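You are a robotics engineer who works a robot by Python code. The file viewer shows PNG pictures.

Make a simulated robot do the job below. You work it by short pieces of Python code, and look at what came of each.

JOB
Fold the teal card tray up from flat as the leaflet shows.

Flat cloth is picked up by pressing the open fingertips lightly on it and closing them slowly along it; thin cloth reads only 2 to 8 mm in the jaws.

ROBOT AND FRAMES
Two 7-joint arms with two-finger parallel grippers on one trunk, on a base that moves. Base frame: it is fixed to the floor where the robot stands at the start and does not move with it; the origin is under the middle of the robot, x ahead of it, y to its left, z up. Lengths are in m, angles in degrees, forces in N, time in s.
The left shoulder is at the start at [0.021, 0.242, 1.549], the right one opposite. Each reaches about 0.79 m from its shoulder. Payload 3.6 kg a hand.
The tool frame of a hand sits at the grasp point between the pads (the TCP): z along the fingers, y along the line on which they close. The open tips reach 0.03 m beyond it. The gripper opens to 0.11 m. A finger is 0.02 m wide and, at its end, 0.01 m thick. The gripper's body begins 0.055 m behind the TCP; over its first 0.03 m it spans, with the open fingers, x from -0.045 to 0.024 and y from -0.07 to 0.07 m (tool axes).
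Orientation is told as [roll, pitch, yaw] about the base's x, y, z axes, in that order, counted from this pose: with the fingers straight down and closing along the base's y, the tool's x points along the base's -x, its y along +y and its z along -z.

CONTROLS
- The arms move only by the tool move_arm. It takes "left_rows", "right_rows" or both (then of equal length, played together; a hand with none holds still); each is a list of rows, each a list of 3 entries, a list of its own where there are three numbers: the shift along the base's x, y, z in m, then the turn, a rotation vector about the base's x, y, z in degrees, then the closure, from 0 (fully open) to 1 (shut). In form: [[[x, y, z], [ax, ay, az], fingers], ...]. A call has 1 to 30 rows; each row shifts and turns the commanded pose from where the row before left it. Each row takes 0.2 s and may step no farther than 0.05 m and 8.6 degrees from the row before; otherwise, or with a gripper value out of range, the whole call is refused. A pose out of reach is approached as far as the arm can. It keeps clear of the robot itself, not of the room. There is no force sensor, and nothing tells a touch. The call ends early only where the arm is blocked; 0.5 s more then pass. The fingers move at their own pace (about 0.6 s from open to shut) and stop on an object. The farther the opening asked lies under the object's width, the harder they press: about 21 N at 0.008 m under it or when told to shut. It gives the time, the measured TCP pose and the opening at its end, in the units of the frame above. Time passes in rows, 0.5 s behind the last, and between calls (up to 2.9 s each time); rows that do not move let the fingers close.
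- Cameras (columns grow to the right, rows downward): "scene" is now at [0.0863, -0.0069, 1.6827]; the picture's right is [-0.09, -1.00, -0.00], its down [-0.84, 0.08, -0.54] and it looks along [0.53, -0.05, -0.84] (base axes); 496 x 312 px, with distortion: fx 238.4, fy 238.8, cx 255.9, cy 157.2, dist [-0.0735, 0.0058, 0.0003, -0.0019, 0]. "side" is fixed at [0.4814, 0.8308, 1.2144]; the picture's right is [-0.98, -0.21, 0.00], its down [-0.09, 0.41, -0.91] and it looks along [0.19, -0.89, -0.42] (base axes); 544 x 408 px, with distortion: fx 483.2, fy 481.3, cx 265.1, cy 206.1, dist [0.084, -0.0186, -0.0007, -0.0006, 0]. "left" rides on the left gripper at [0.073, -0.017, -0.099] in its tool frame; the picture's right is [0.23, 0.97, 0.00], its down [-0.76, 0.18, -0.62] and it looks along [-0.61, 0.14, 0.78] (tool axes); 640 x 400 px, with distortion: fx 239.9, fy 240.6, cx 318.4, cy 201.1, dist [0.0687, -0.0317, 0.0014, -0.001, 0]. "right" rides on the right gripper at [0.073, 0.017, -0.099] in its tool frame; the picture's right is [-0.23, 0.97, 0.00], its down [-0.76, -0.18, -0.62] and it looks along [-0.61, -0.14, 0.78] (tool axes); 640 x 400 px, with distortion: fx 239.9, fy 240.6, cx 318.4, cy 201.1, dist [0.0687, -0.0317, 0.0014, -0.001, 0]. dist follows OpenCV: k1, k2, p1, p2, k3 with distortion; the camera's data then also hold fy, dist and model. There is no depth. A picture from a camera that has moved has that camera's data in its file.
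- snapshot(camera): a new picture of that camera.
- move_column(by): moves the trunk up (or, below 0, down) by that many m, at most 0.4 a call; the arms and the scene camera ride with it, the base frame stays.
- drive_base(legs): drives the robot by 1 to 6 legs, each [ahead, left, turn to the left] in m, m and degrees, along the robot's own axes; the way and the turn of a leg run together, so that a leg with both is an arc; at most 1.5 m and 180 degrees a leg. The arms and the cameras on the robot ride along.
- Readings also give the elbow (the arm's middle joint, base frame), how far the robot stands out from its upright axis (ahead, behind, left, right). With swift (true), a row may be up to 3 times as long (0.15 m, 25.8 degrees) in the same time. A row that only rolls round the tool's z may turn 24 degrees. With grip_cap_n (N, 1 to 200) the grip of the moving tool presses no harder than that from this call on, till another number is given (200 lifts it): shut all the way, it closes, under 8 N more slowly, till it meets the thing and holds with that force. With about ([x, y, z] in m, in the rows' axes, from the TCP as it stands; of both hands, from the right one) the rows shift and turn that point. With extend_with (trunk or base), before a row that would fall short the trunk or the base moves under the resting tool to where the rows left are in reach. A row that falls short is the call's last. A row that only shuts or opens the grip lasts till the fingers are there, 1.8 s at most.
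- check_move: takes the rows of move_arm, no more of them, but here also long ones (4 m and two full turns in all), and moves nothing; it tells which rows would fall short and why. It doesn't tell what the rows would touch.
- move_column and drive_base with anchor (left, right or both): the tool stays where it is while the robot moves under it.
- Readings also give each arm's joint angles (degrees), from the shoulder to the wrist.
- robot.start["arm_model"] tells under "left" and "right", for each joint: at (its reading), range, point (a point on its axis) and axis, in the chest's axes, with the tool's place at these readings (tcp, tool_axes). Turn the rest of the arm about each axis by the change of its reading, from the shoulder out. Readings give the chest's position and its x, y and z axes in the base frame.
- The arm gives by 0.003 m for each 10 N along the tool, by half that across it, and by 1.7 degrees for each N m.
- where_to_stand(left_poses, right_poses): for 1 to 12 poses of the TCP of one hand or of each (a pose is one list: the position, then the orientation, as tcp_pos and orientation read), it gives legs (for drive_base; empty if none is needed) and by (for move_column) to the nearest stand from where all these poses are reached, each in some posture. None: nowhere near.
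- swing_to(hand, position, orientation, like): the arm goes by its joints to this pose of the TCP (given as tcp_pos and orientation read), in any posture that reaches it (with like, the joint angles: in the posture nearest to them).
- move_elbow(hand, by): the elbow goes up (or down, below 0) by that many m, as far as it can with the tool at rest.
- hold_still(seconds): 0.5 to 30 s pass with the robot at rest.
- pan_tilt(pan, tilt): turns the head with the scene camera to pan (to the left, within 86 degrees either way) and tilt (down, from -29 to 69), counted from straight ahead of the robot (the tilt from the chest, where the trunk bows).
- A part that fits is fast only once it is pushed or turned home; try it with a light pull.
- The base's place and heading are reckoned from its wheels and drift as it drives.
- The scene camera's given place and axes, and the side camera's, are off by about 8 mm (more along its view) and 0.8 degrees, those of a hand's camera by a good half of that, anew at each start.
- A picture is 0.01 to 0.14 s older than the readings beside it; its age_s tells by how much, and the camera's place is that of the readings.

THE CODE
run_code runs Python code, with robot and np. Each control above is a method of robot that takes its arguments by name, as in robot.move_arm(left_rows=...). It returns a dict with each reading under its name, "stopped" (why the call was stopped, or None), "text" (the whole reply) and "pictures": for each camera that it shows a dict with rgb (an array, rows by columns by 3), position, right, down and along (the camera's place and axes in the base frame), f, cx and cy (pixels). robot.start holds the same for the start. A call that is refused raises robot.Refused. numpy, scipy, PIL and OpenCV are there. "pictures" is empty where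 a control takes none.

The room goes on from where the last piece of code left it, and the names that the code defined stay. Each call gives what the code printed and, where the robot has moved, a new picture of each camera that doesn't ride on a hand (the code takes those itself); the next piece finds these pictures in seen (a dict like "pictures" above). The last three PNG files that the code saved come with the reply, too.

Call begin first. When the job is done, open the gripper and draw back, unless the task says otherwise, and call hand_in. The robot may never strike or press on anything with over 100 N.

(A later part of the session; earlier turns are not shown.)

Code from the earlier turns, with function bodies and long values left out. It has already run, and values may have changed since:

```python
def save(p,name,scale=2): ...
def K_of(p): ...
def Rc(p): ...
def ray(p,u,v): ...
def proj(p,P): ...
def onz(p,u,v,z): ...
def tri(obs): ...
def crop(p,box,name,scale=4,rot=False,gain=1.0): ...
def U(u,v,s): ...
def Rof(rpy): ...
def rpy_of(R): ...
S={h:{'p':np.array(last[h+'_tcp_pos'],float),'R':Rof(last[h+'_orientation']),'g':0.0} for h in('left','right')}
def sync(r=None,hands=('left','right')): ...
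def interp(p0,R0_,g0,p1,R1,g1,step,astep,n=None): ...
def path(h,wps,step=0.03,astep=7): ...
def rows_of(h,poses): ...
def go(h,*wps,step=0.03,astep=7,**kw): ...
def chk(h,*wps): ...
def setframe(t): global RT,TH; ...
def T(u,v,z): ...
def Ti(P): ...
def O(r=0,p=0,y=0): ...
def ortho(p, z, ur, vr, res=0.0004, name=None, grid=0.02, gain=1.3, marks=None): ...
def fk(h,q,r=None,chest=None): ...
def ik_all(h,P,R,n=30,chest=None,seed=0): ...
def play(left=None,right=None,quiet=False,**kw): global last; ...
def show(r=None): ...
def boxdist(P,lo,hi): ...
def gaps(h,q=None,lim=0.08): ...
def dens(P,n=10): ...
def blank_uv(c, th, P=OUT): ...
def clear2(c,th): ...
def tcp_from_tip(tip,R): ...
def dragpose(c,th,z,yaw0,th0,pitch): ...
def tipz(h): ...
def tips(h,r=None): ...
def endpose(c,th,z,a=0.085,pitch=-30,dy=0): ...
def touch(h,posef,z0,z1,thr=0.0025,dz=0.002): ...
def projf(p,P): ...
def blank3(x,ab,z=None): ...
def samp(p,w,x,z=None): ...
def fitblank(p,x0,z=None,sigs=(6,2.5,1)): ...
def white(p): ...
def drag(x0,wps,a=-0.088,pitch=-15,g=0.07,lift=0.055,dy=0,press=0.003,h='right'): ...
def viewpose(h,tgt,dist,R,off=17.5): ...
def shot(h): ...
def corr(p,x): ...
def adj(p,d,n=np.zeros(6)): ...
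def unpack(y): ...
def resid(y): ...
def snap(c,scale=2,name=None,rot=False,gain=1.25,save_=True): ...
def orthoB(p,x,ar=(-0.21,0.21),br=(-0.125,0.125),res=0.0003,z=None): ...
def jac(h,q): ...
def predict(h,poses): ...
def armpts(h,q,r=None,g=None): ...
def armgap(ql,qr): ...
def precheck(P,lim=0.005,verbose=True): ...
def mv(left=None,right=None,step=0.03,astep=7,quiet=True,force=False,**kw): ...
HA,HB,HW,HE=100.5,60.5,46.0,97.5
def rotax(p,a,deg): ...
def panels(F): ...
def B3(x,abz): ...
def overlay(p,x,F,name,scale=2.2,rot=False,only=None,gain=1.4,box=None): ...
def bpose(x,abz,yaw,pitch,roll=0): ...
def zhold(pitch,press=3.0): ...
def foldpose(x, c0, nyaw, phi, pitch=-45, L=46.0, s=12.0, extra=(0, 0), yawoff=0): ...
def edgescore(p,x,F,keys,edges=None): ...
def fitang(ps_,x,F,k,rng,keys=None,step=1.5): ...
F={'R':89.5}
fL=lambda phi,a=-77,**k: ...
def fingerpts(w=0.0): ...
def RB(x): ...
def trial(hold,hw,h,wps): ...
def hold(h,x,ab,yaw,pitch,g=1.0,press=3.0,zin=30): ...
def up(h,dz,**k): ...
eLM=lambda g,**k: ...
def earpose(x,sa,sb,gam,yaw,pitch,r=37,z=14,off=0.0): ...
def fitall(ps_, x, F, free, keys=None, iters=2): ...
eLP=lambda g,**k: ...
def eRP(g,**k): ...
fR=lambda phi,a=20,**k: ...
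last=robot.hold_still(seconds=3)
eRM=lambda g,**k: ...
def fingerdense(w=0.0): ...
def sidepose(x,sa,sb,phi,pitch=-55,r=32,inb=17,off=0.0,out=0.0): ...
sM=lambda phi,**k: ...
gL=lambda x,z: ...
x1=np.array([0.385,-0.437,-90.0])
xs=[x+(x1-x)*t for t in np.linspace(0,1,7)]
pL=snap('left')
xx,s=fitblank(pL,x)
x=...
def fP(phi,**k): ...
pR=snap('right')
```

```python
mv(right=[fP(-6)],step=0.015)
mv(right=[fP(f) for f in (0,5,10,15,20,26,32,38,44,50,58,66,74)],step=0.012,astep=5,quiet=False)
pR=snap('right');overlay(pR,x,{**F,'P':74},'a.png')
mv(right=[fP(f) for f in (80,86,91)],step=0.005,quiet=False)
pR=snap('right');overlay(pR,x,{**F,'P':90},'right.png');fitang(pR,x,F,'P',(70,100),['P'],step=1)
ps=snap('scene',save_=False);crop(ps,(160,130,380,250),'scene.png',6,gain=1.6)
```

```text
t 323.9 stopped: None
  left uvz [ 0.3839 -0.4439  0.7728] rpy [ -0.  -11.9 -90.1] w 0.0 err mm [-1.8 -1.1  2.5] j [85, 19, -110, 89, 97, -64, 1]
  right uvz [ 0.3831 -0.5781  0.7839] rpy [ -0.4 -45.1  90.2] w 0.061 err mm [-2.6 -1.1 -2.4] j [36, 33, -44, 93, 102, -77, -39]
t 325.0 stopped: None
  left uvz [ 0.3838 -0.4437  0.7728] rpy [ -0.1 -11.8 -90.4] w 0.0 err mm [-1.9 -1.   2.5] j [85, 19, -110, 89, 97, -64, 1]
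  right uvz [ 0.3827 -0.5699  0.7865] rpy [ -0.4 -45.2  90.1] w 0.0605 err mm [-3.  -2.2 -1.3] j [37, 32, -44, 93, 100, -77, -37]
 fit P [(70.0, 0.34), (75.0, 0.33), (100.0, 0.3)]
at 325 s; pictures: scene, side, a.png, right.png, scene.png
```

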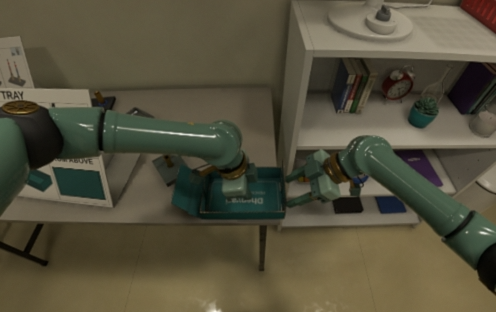

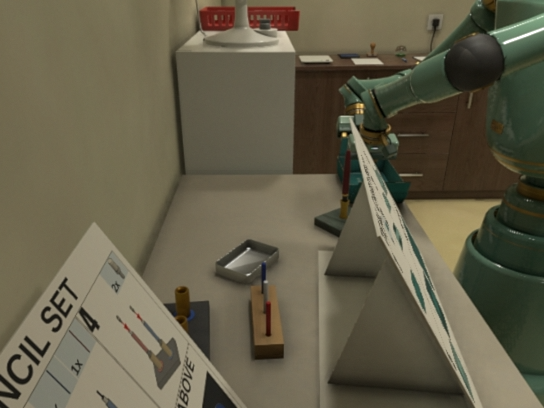

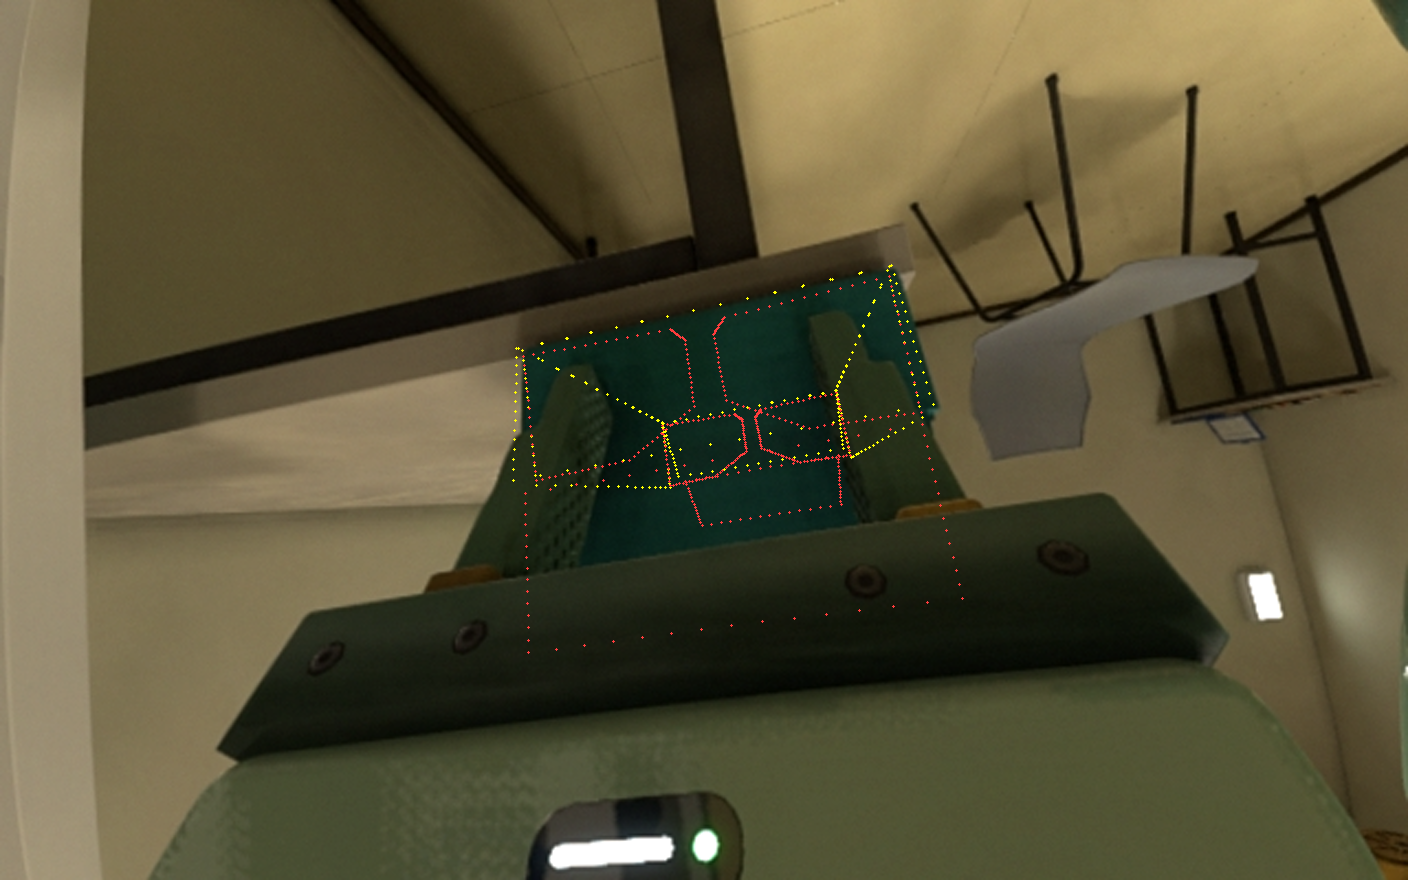

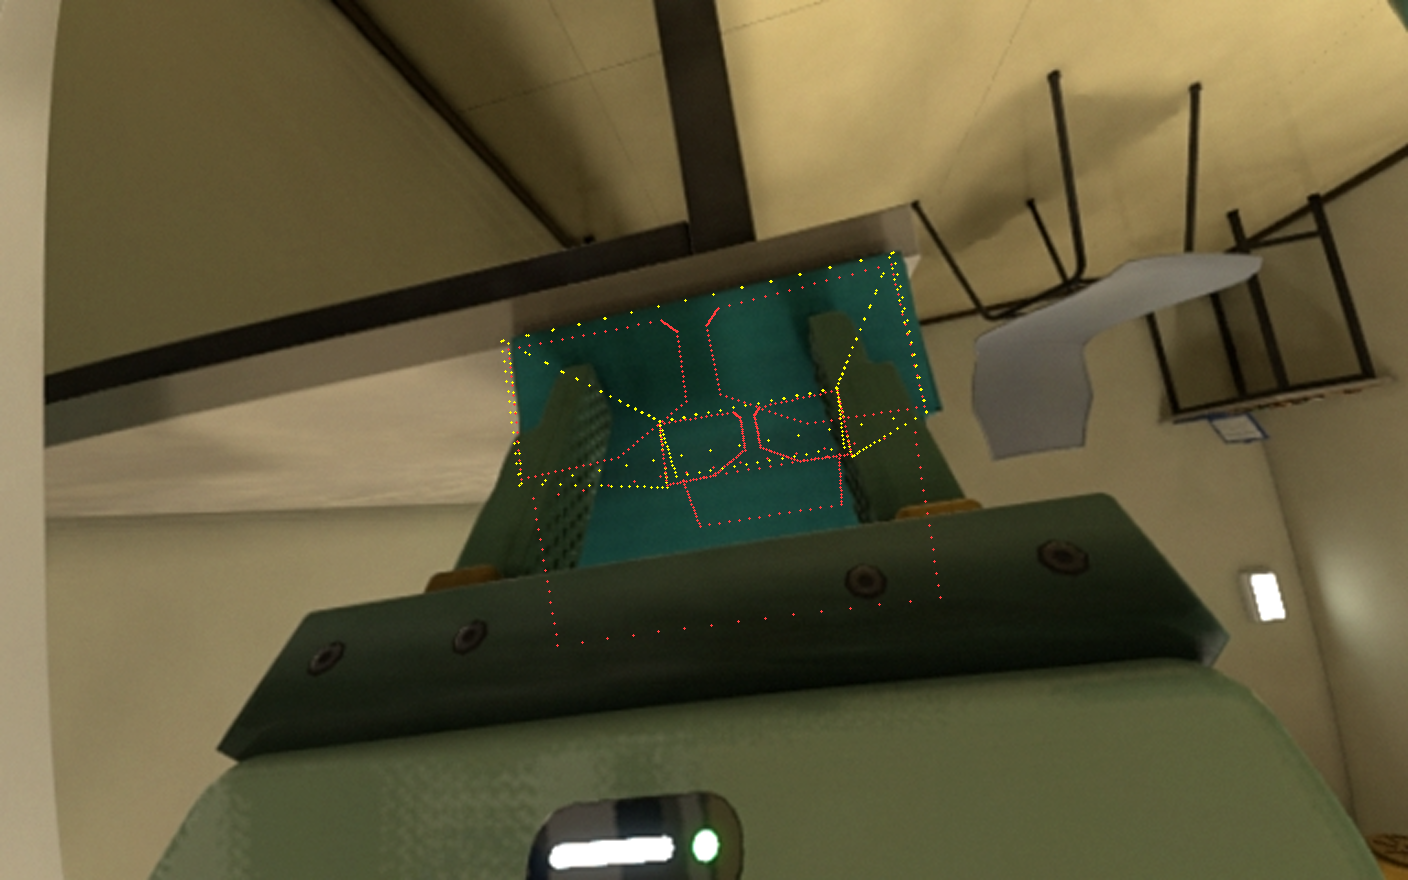

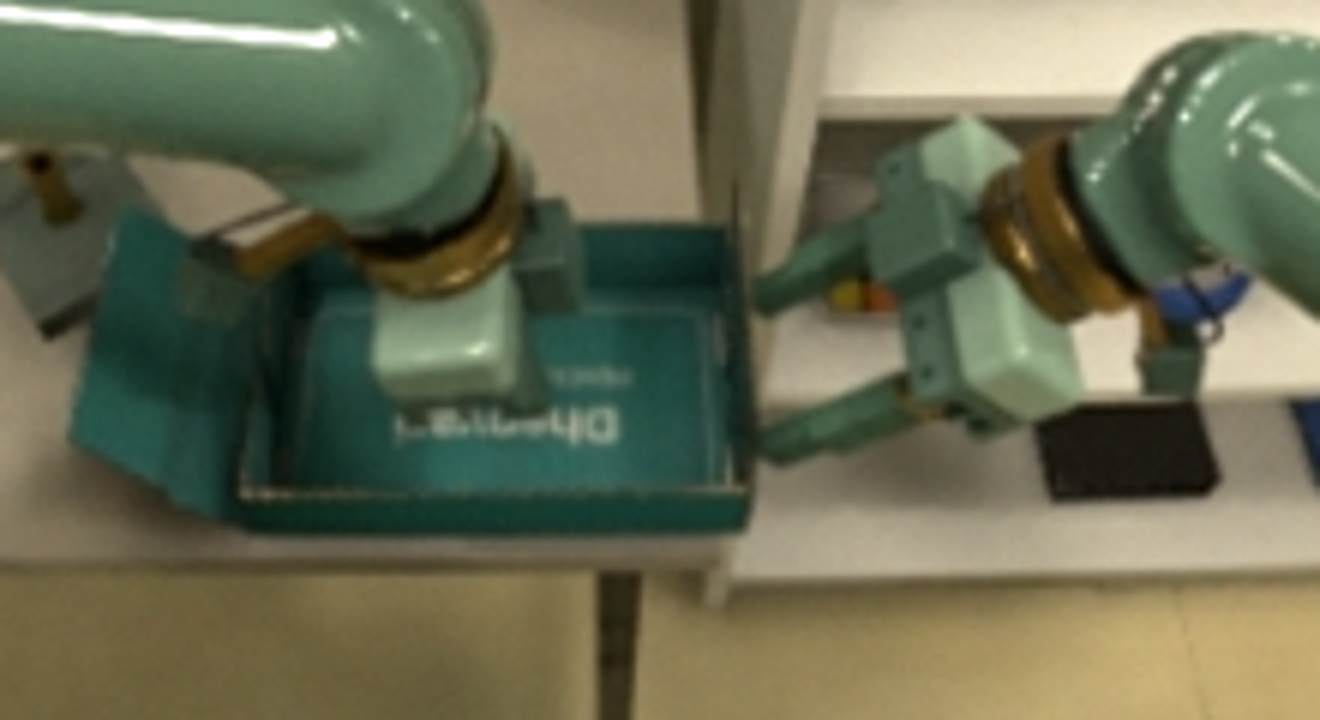

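```python
mv(right=[fP(94)],step=0.003)
mv(right=[fP(f) for f in (85,75,65,55,48)]+[fP(48,extra=(35,-10)),fP(48,extra=(75,30))],step=0.015)
up('left',0.025,step=0.008);hold('left',x,(-50,0),0,-12,press=3.5)
def rollgeom(psi,phi=90,r1=33):
    u_=lambda a:np.array([np.cos(np.radians(a)),np.sin(np.radians(a))])
    H2=46*u_(phi)+5.5*u_(phi+psi/2);return H2+r1*u_(phi+psi),u_(phi+psi-90)
def rollpose(x,sa,psi,tau,w=None,phi=90,bx=2.0,r1=33,off=0.0,b=0,flip=1):
    Cn,n=rollgeom(psi,phi,r1);t=np.radians(tau);ty=np.array([np.cos(t),-np.sin(t)])
    A=Cn+(0.9+off)*n
    k=max(0,(ty@n))           # outer tip corner leads while the flap is still steep
    A=A+10*k*n if k>0 else A
    if w is None: w=(bx-A[0])/ty[0]
    Bp=A+w*ty;c=(A+Bp)/2
    R=O(tau,0,x[2]+90*sa)
    return (tcp_from_tip(B3(x,[sa*(HA+c[0]),b,c[1]])[0],R),R,float(np.clip(1-w/110,0,1))),np.r_[A,Bp,w].round(1)
SCH=[(0,60,48,50),(0,60,48,60),(0,60,48,70),(0,60,48,80),(0,60,48,90),(15,59,48,90),(30,57,48,90),(45,53,48,90),(60,47,48,90),(75,41,48,90),(90,35,48,90),(105,26,None,90),(120,16,None,90),(132,8,None,90),(144,2,None,90),(156,0,None,90),(166,0,None,90),(174,0,None,90)]
for s_ in SCH: print(s_,rollpose(x,1,s_[0],s_[1],s_[2],s_[3])[1])
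w0=rollpose(x,1,0,60,48,45,off=25)[0]
mv(right=[w0],quiet=False);print(gaps('right'))
pR=snap('right');pL=snap('left');xx,s=fitblank(pL,x);print(xx,s);a=fitang(pR,x,F,'P',(40,75),['P','Pi']);overlay(pR,x,{**F,'P':a},'right.png');overlay(pL,xx,{**F,'P':a},'left.png')
```

```text
left hold press mm 4.8
(0, 60, 48, 50) [62.2 58.1 86.2 16.5 48. ]
(0, 60, 48, 60) [50.5 68.4 74.5 26.8 48. ]
(0, 60, 48, 70) [36.9 76.5 60.9 34.9 48. ]
(0, 60, 48, 80) [21.9 81.9 45.9 40.4 48. ]
(0, 60, 48, 90) [ 5.9 84.5 29.9 42.9 48. ]
(15, 59, 48, 90) [-5.7 84.3 19.  43.1 48. ]
(30, 57, 48, 90) [-16.7  80.6   9.5  40.3  48. ]
(45, 53, 48, 90) [-24.8  75.1   4.1  36.7  48. ]
(60, 47, 48, 90) [-30.9  68.    1.9  32.9  48. ]
(75, 41, 48, 90) [-35.   59.8   1.2  28.3  48. ]
(90, 35, 48, 90) [-36.9  50.8   2.4  23.3  48. ]
(105, 26, None, 90) [-36.5  41.7   2.   22.9  42.8]
(120, 16, None, 90) [-33.8  33.    2.   22.8  37.2]
(132, 8, None, 90) [-30.2  26.8   2.   22.3  32.5]
(144, 2, None, 90) [-25.4  21.5   2.   20.6  27.4]
(156, 0, None, 90) [-19.6  17.4   2.   17.4  21.6]
(166, 0, None, 90) [-14.3  14.9   2.   14.9  16.3]
(174, 0, None, 90) [-9.8 13.6  2.  13.6 11.8]
t 335.6 stopped: None
  left uvz [ 0.3832 -0.3831  0.7746] rpy [ -0.2 -11.7 -90.3] w 0.0 err mm [-2.5 -0.4  4.8] j [86, 29, -110, 95, 96, -63, -4]
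  right uvz [ 0.3846 -0.6646  0.7687] rpy [60.1  0.2 -0.1] w 0.0478 err mm [-1.1 -2.3 -1.4] j [36, 44, -48, 79, 135, -72, 18]
{}
[  0.38696014  -0.43760867 -90.01098745] 0.5448190006214689
 fit P [(58.0, 0.61), (67.0, 0.34), (50.5, 0.33)]
at 336 s; pictures: scene, side, right.png, left.png
```

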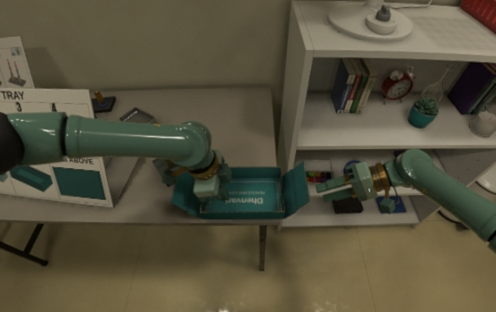

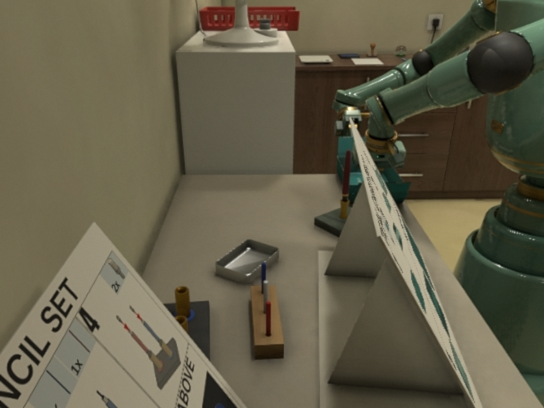

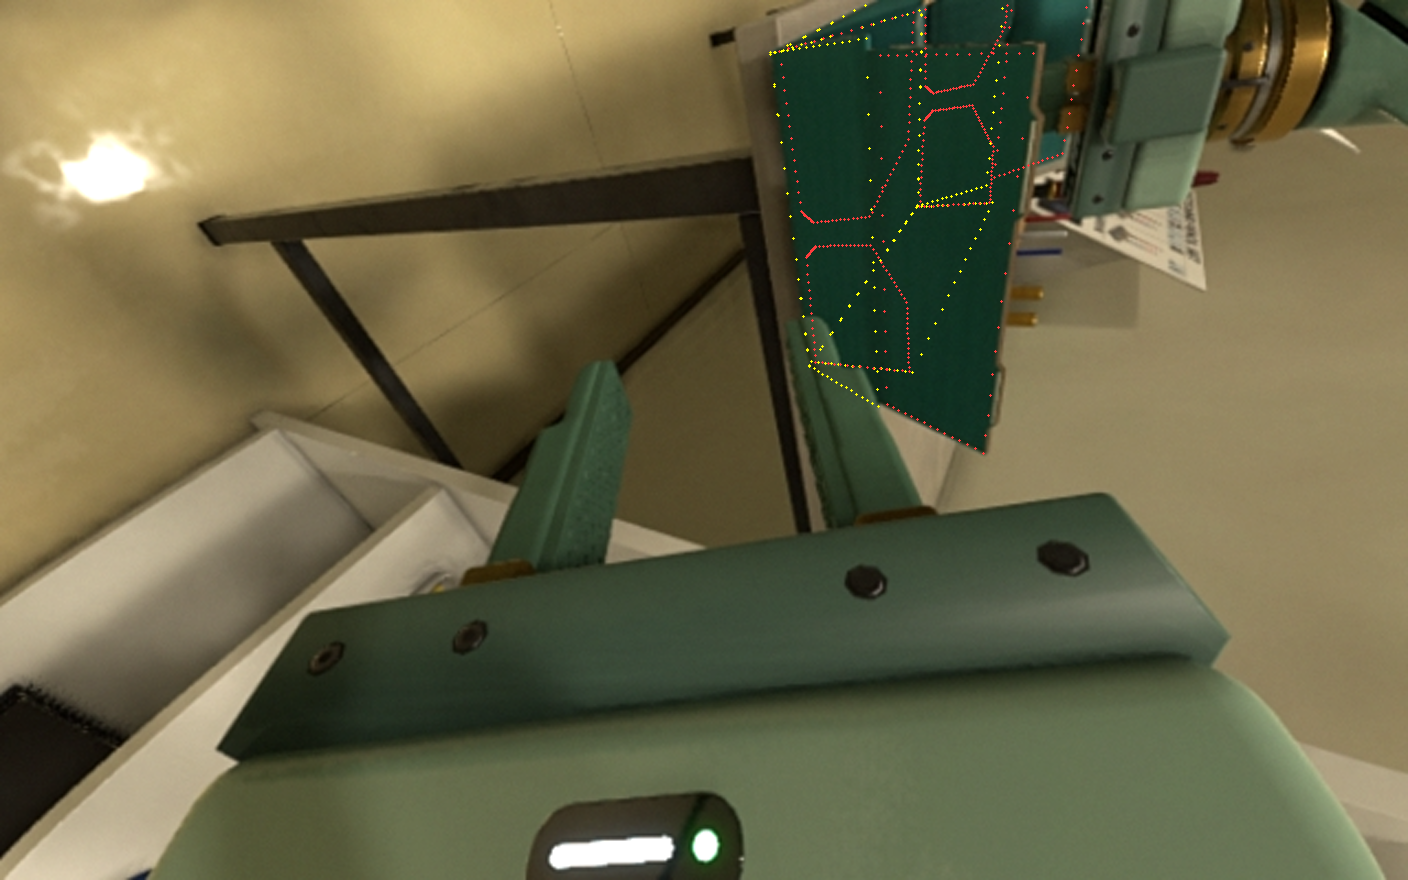

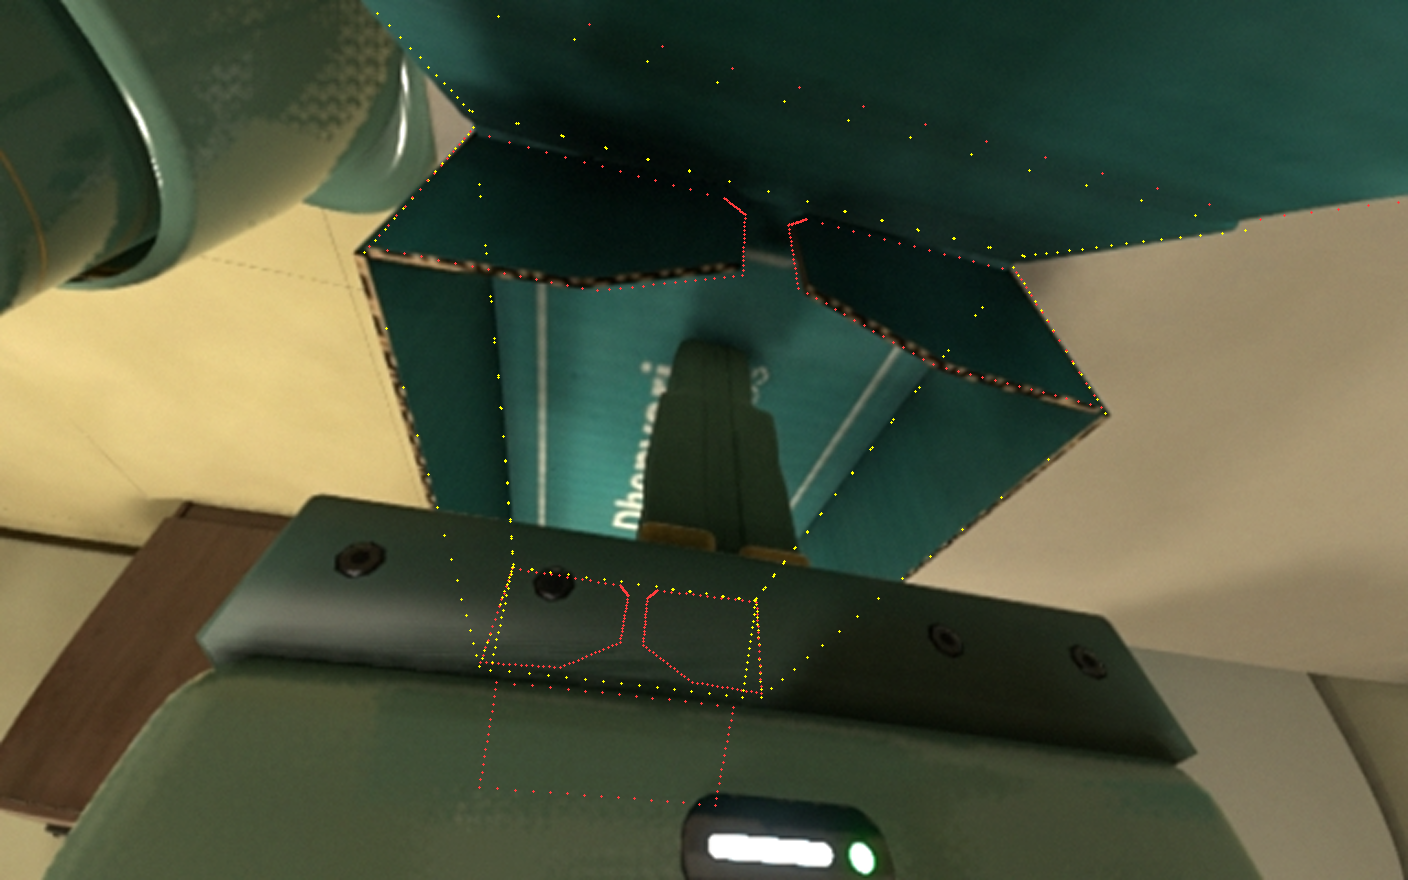

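```python
x=np.array([0.3858,-0.4385,-90.0]);F['P']=58
comp=np.array([0.001,0.0015,0.001])
def rp(s_,sa=1,**k):
    (p,R,g),_=rollpose(x,sa,s_[0],s_[1],s_[2],s_[3],r1=np.interp(s_[0],[0,35],[26,33]),**k);return (p+RT@comp,R,g)
mv(right=[rp(SCH[0],off=8),rp(SCH[0])],step=0.012)
mv(right=[rp(s_) for s_ in SCH[1:7]],step=0.008,quiet=False)
pR=snap('right');overlay(pR,x,{**F,'P':90,'Pi':30},'a.png')
mv(right=[rp(s_) for s_ in SCH[7:10]],step=0.006,astep=4,quiet=False)
pR=snap('right');overlay(pR,x,{**F,'P':90,'Pi':75},'right.png')
ps=snap('scene',save_=False);crop(ps,(160,130,380,250),'scene.png',6,gain=1.6)
```

```text
t 339.5 stopped: None
  left uvz [ 0.3833 -0.3832  0.7746] rpy [ -0.2 -11.7 -90.3] w 0.0 err mm [-2.4 -0.5  4.8] j [86, 29, -110, 95, 96, -63, -4]
  right uvz [ 0.3851 -0.5613  0.8185] rpy [57.2  0.1 -0.2] w 0.0476 err mm [-1.7 -1.8  0.3] j [44, 39, -56, 93, 117, -62, 39]
t 341.0 stopped: None
  left uvz [ 0.3833 -0.3832  0.7746] rpy [ -0.2 -11.7 -90.3] w 0.0 err mm [-2.4 -0.4  4.8] j [86, 29, -110, 95, 96, -63, -4]
  right uvz [ 0.3853 -0.5424  0.8107] rpy [40.5 -0.1 -0.2] w 0.0484 err mm [-1.5 -2.1  1.7] j [54, 36, -66, 97, 100, -66, 63]
at 341 s; pictures: scene, side, a.png, right.png, scene.png
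```

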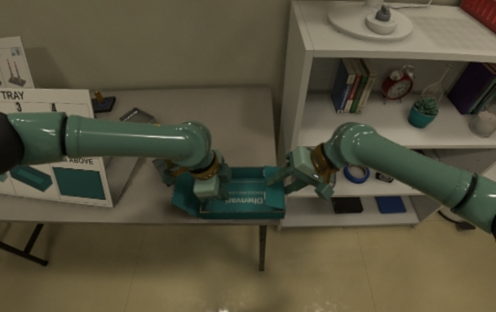

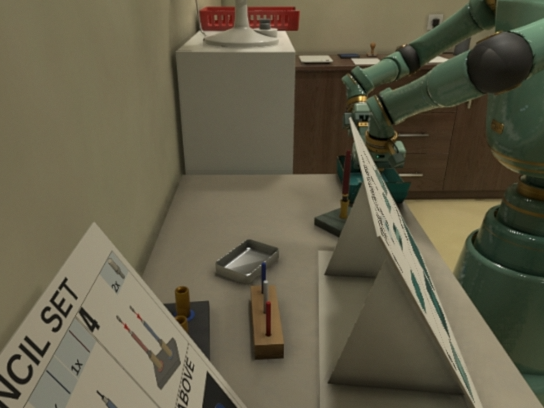

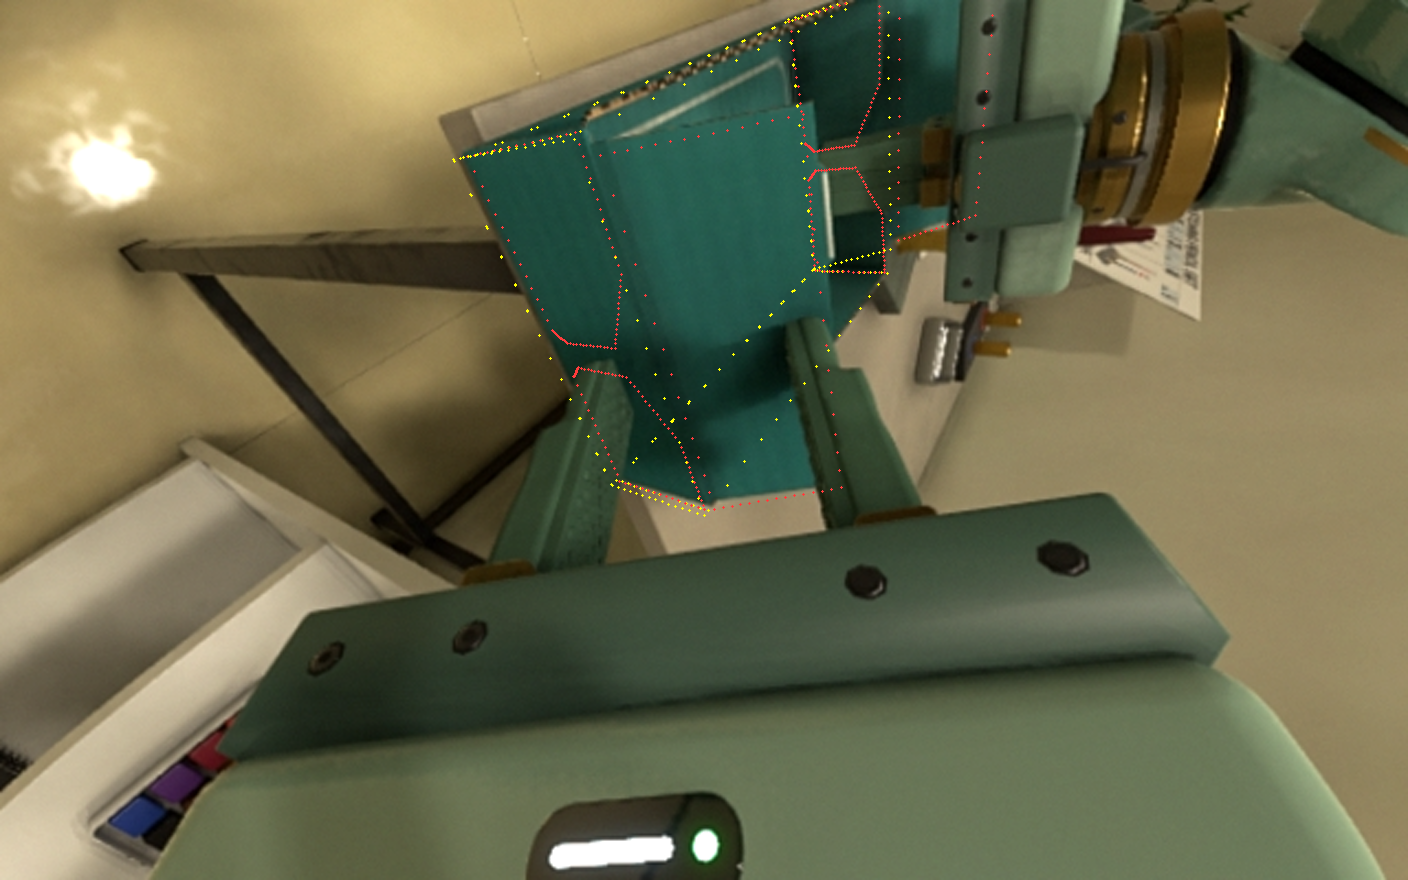

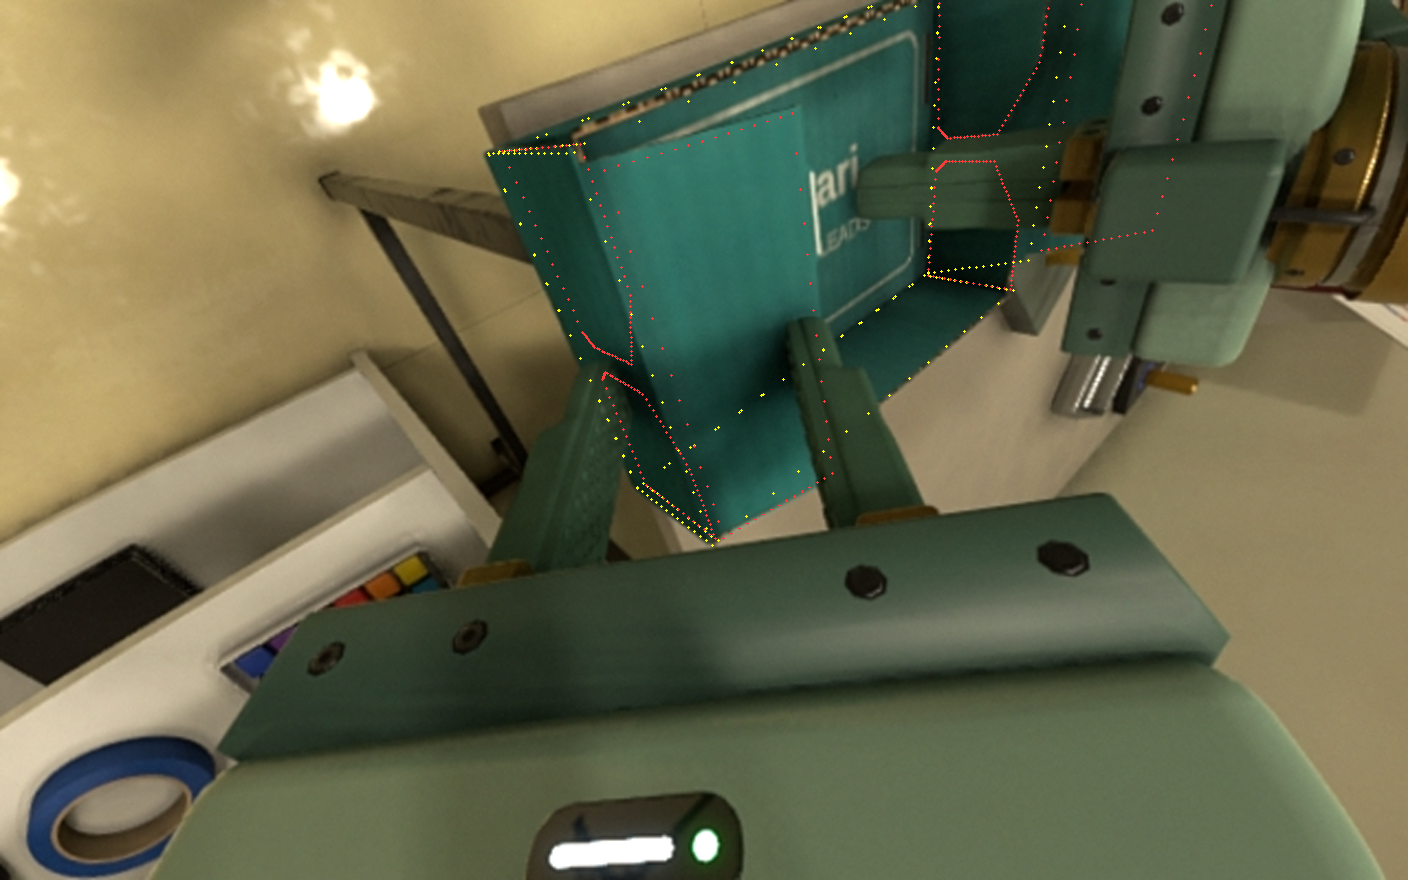

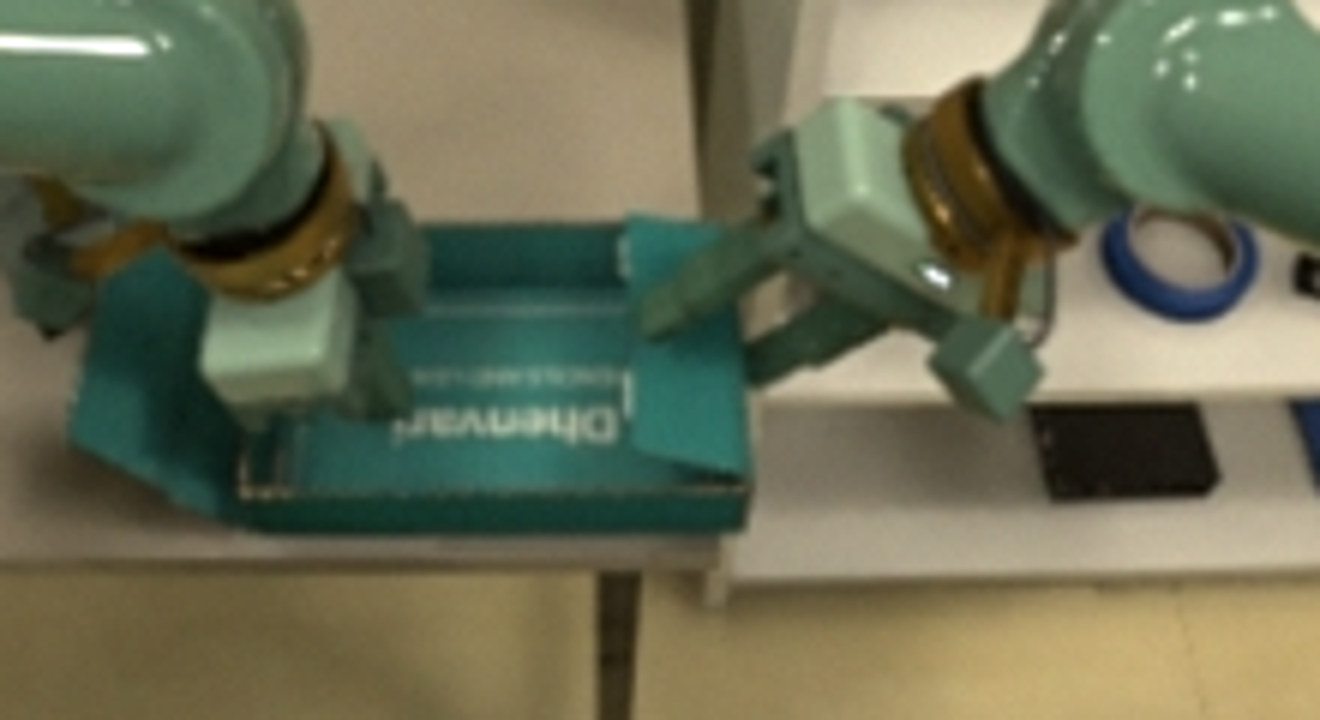

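```python
def rstep(s_,h='right',sa=1,**k):
    p,R,g=rp(s_,sa,**k);ps_=path(h,[(p,R,S[h]['g'])],0.005,4)
    ps_=ps_+[(p,R,g)] if abs(g-S[h]['g'])>0.01 else ps_
    play(**{h:ps_},quiet=True)
    print(s_,'w',last[h+'_grip_width'],'want',round(0.11*(1-S[h]['g']),4),'err',(Ti(np.array(last[h+'_tcp_pos'])-S[h]['p'])*1000).round(1),'hold err',(Ti(np.array(last['left_tcp_pos'])-S['left']['p'])*1000).round(1))
print(precheck({'right':path('right',[rp(s_) for s_ in SCH[10:]])}))
for s_ in SCH[10:13]: rstep(s_)
pR=snap('right');overlay(pR,x,{**F,'P':90,'Pi':120},'a.png')
for s_ in SCH[13:15]: rstep(s_)
pR=snap('right');overlay(pR,x,{**F,'P':90,'Pi':144},'right.png')
```

```text
precheck {'arms': (0.019, 'body', 'body')}
({'arms': (0.019, 'body', 'body')}, True)
(90, 35, 48, 90) w 0.0479 want 0.048 err [-1.1  0.7 -0.2] hold err [-2.4 -0.4  4.8]
(105, 26, None, 90) w 0.0435 want 0.0428 err [-0.5 -0.9  0. ] hold err [-2.4 -0.4  4.8]
(120, 16, None, 90) w 0.038 want 0.0372 err [-0.  -0.3 -0. ] hold err [-2.3 -0.5  4.8]
(132, 8, None, 90) w 0.0331 want 0.0325 err [-0.7 -0.4 -0.8] hold err [-2.3 -0.5  4.8]
(144, 2, None, 90) w 0.0281 want 0.0274 err [ 0.  -0.5  0.5] hold err [-2.2 -0.6  4.8]
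at 348 s; pictures: scene, side, a.png, right.png
```

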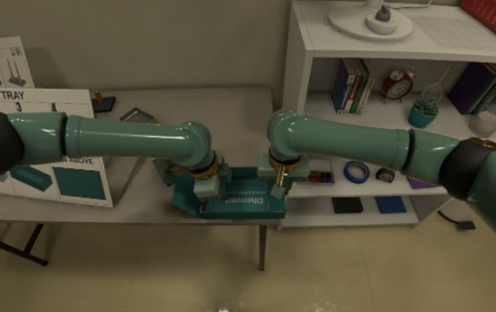

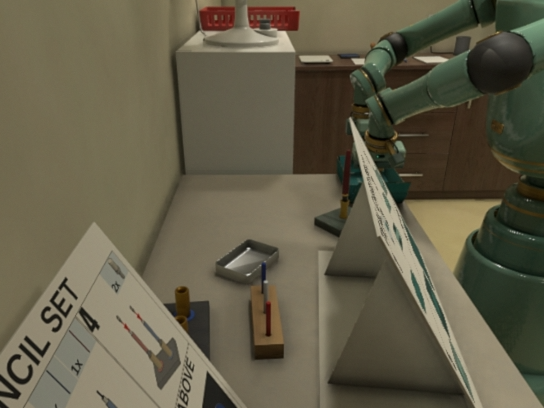

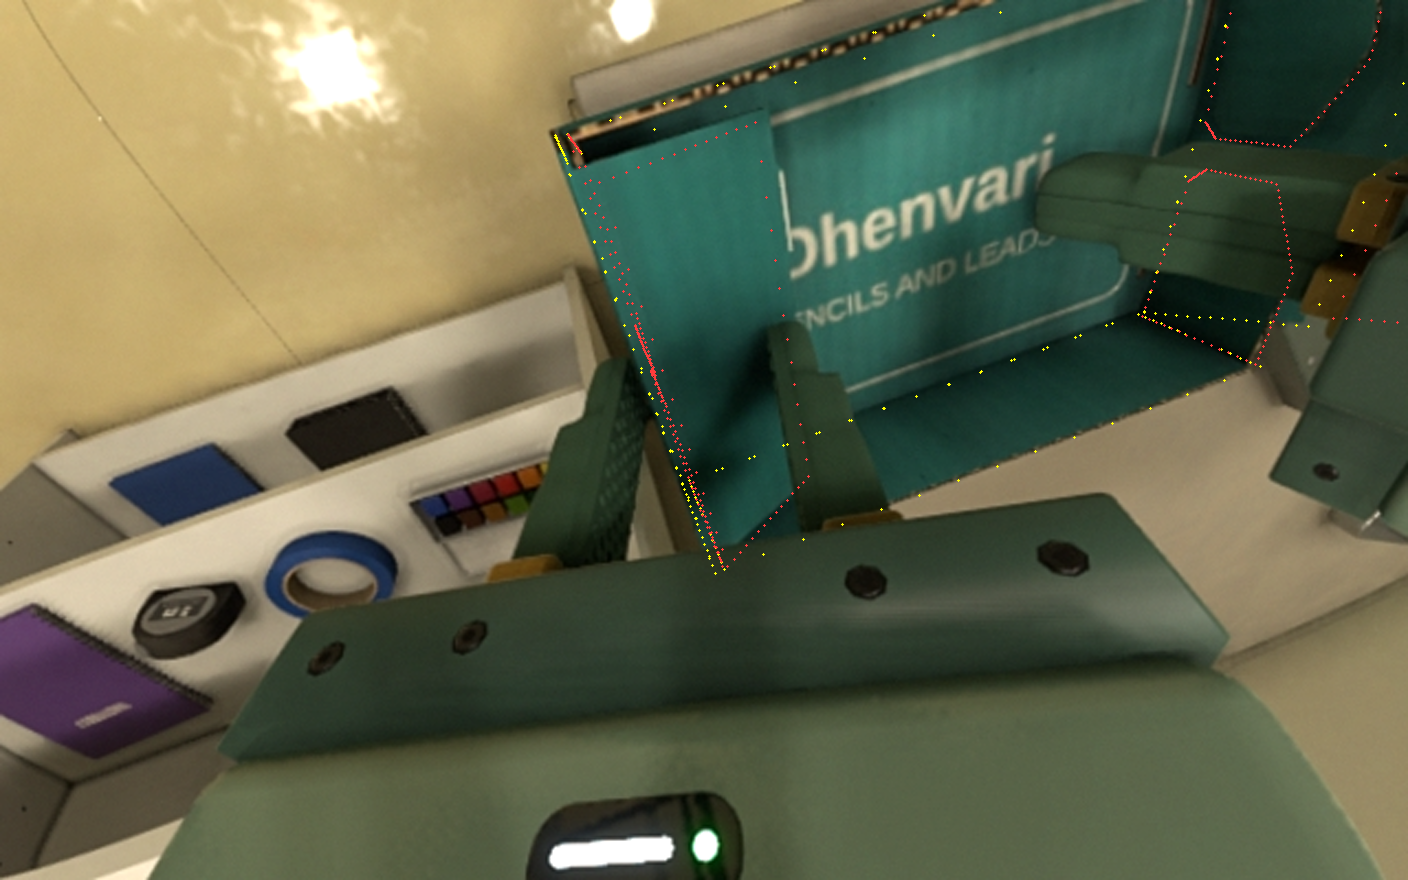

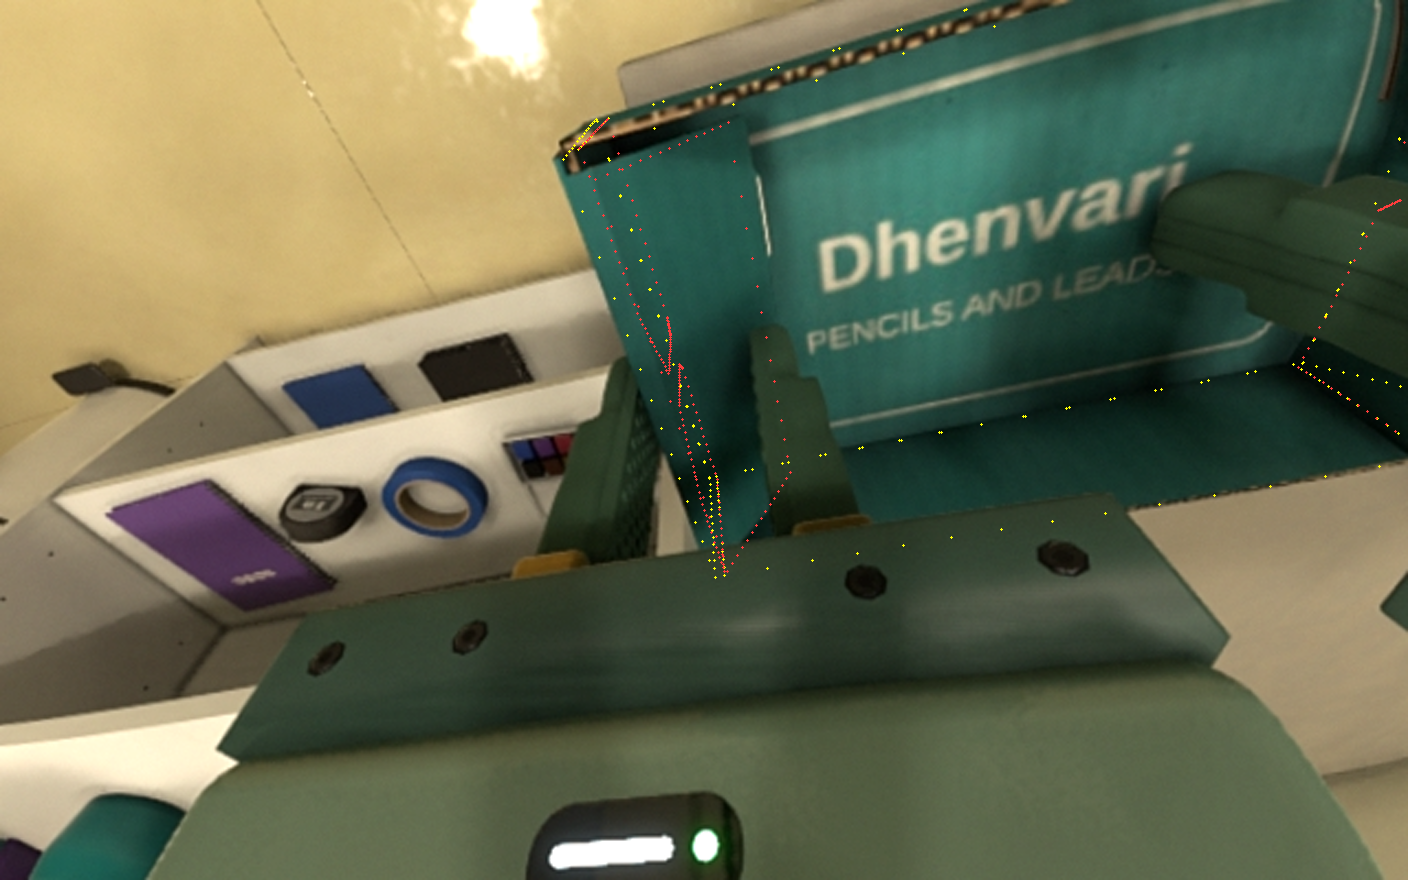

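```python
comp=np.array([0.0,0.0005,0.0005])
for s_ in SCH[15:17]: rstep(s_)
pR=snap('right');overlay(pR,x,{**F,'P':90,'Pi':166},'a.png',scale=4,box=(200,20,480,280))
rstep(SCH[17])
pR=snap('right');overlay(pR,x,{**F,'P':90,'Pi':174},'right.png',scale=4,box=(200,20,480,280))
```

```text
(156, 0, None, 90) w 0.0226 want 0.0216 err [-0.6 -0.7 -1.1] hold err [-2.2 -0.6  4.8]
(166, 0, None, 90) w 0.0177 want 0.0163 err [ 0.  -0.4  0. ] hold err [-2.1 -0.7  4.8]
(174, 0, None, 90) w 0.0161 want 0.0118 err [-0.7  0.6  0.2] hold err [-2.1 -0.7  4.8]
at 351 s; pictures: scene, side, a.png, right.png
```

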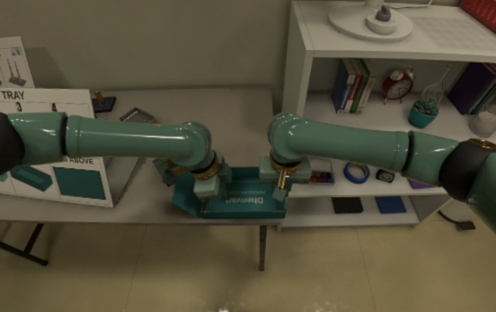

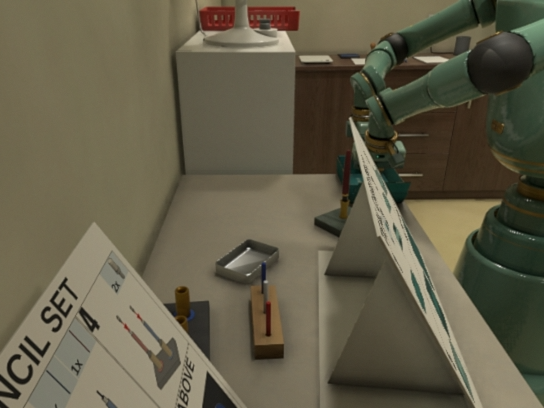

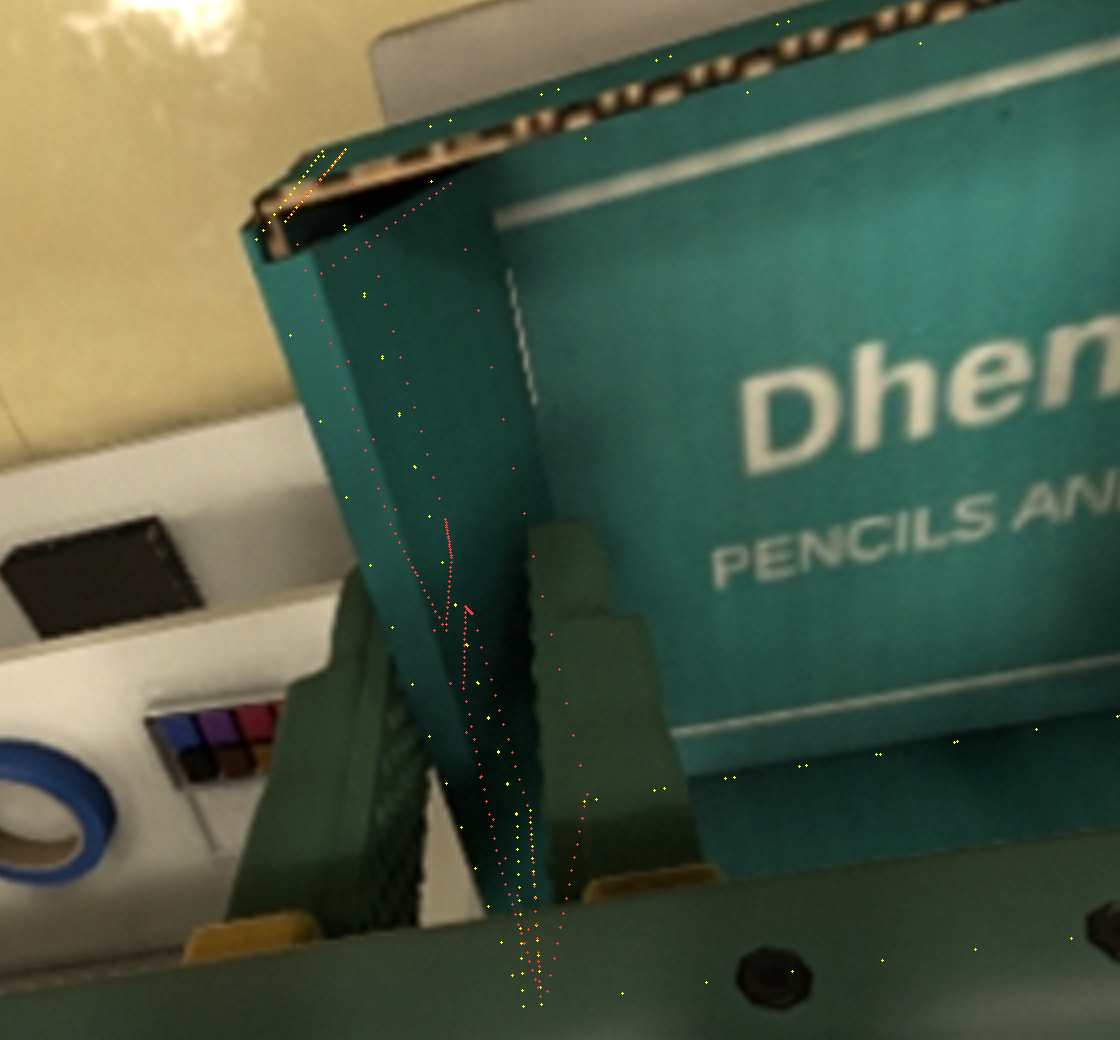

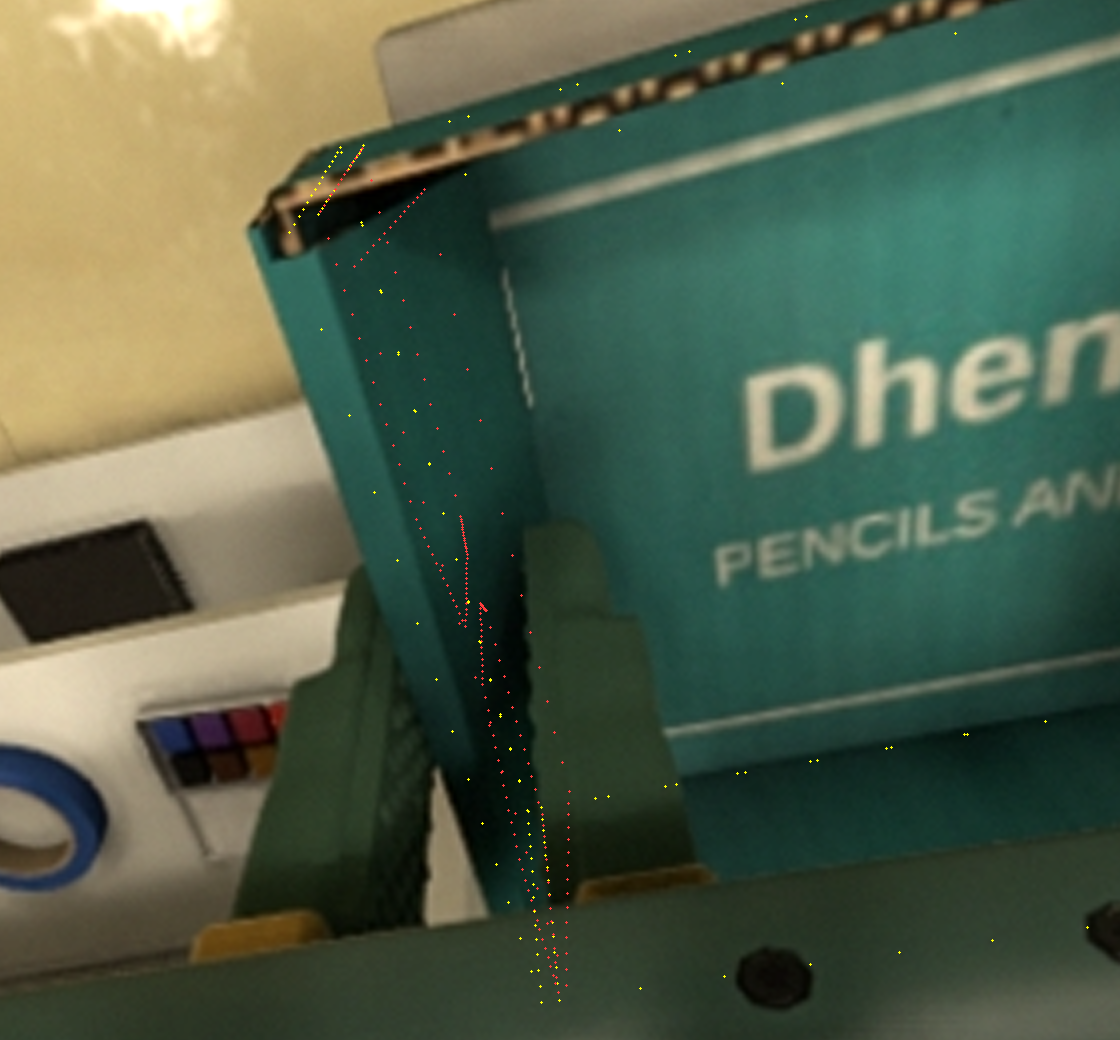

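```python
def pinchpose(x,sa,cx,z,b=0):
    R=O(0,0,x[2]+90*sa);return (tcp_from_tip(B3(x,[sa*(HA+cx),b,z])[0],R),R)
mv(right=[(*pinchpose(x,1,-3.0,13),1-7/110)],quiet=False)
pR=snap('right');crop(pR,(200,20,480,280),'a.png',4,gain=1.5)
mv(right=[(None,None,1.0)],quiet=False)
pR=snap('right');crop(pR,(200,20,480,280),'right.png',4,gain=1.5)
```

```text
precheck {'arms': (0.024, 'body', 'body')}
t 351.1 stopped: None
  left uvz [ 0.3836 -0.3834  0.7746] rpy [  0.1 -11.9 -90.3] w 0.0 err mm [-2.1 -0.7  4.8] j [86, 29, -110, 95, 96, -63, -4]
  right uvz [ 0.3851 -0.5339  0.7857] rpy [0.6 0.2 0.2] w 0.0155 err mm [-0.7  2.1  1.4] j [71, 20, -87, 90, 94, -99, 101]
  precheck {'arms': (0.024, 'body', 'body')}
t 351.8 stopped: None
  left uvz [ 0.3841 -0.3828  0.7737] rpy [  0.1 -11.9 -90.3] w 0.0 err mm [-1.6 -0.1  3.9] j [86, 29, -110, 95, 96, -63, -4]
  right uvz [ 0.3851 -0.5343  0.7857] rpy [0.6 0.2 0.2] w 0.0147 err mm [-0.7  1.7  1.4] j [71, 20, -87, 90, 94, -99, 101]
at 352 s; pictures: scene, side, a.png, right.png
```

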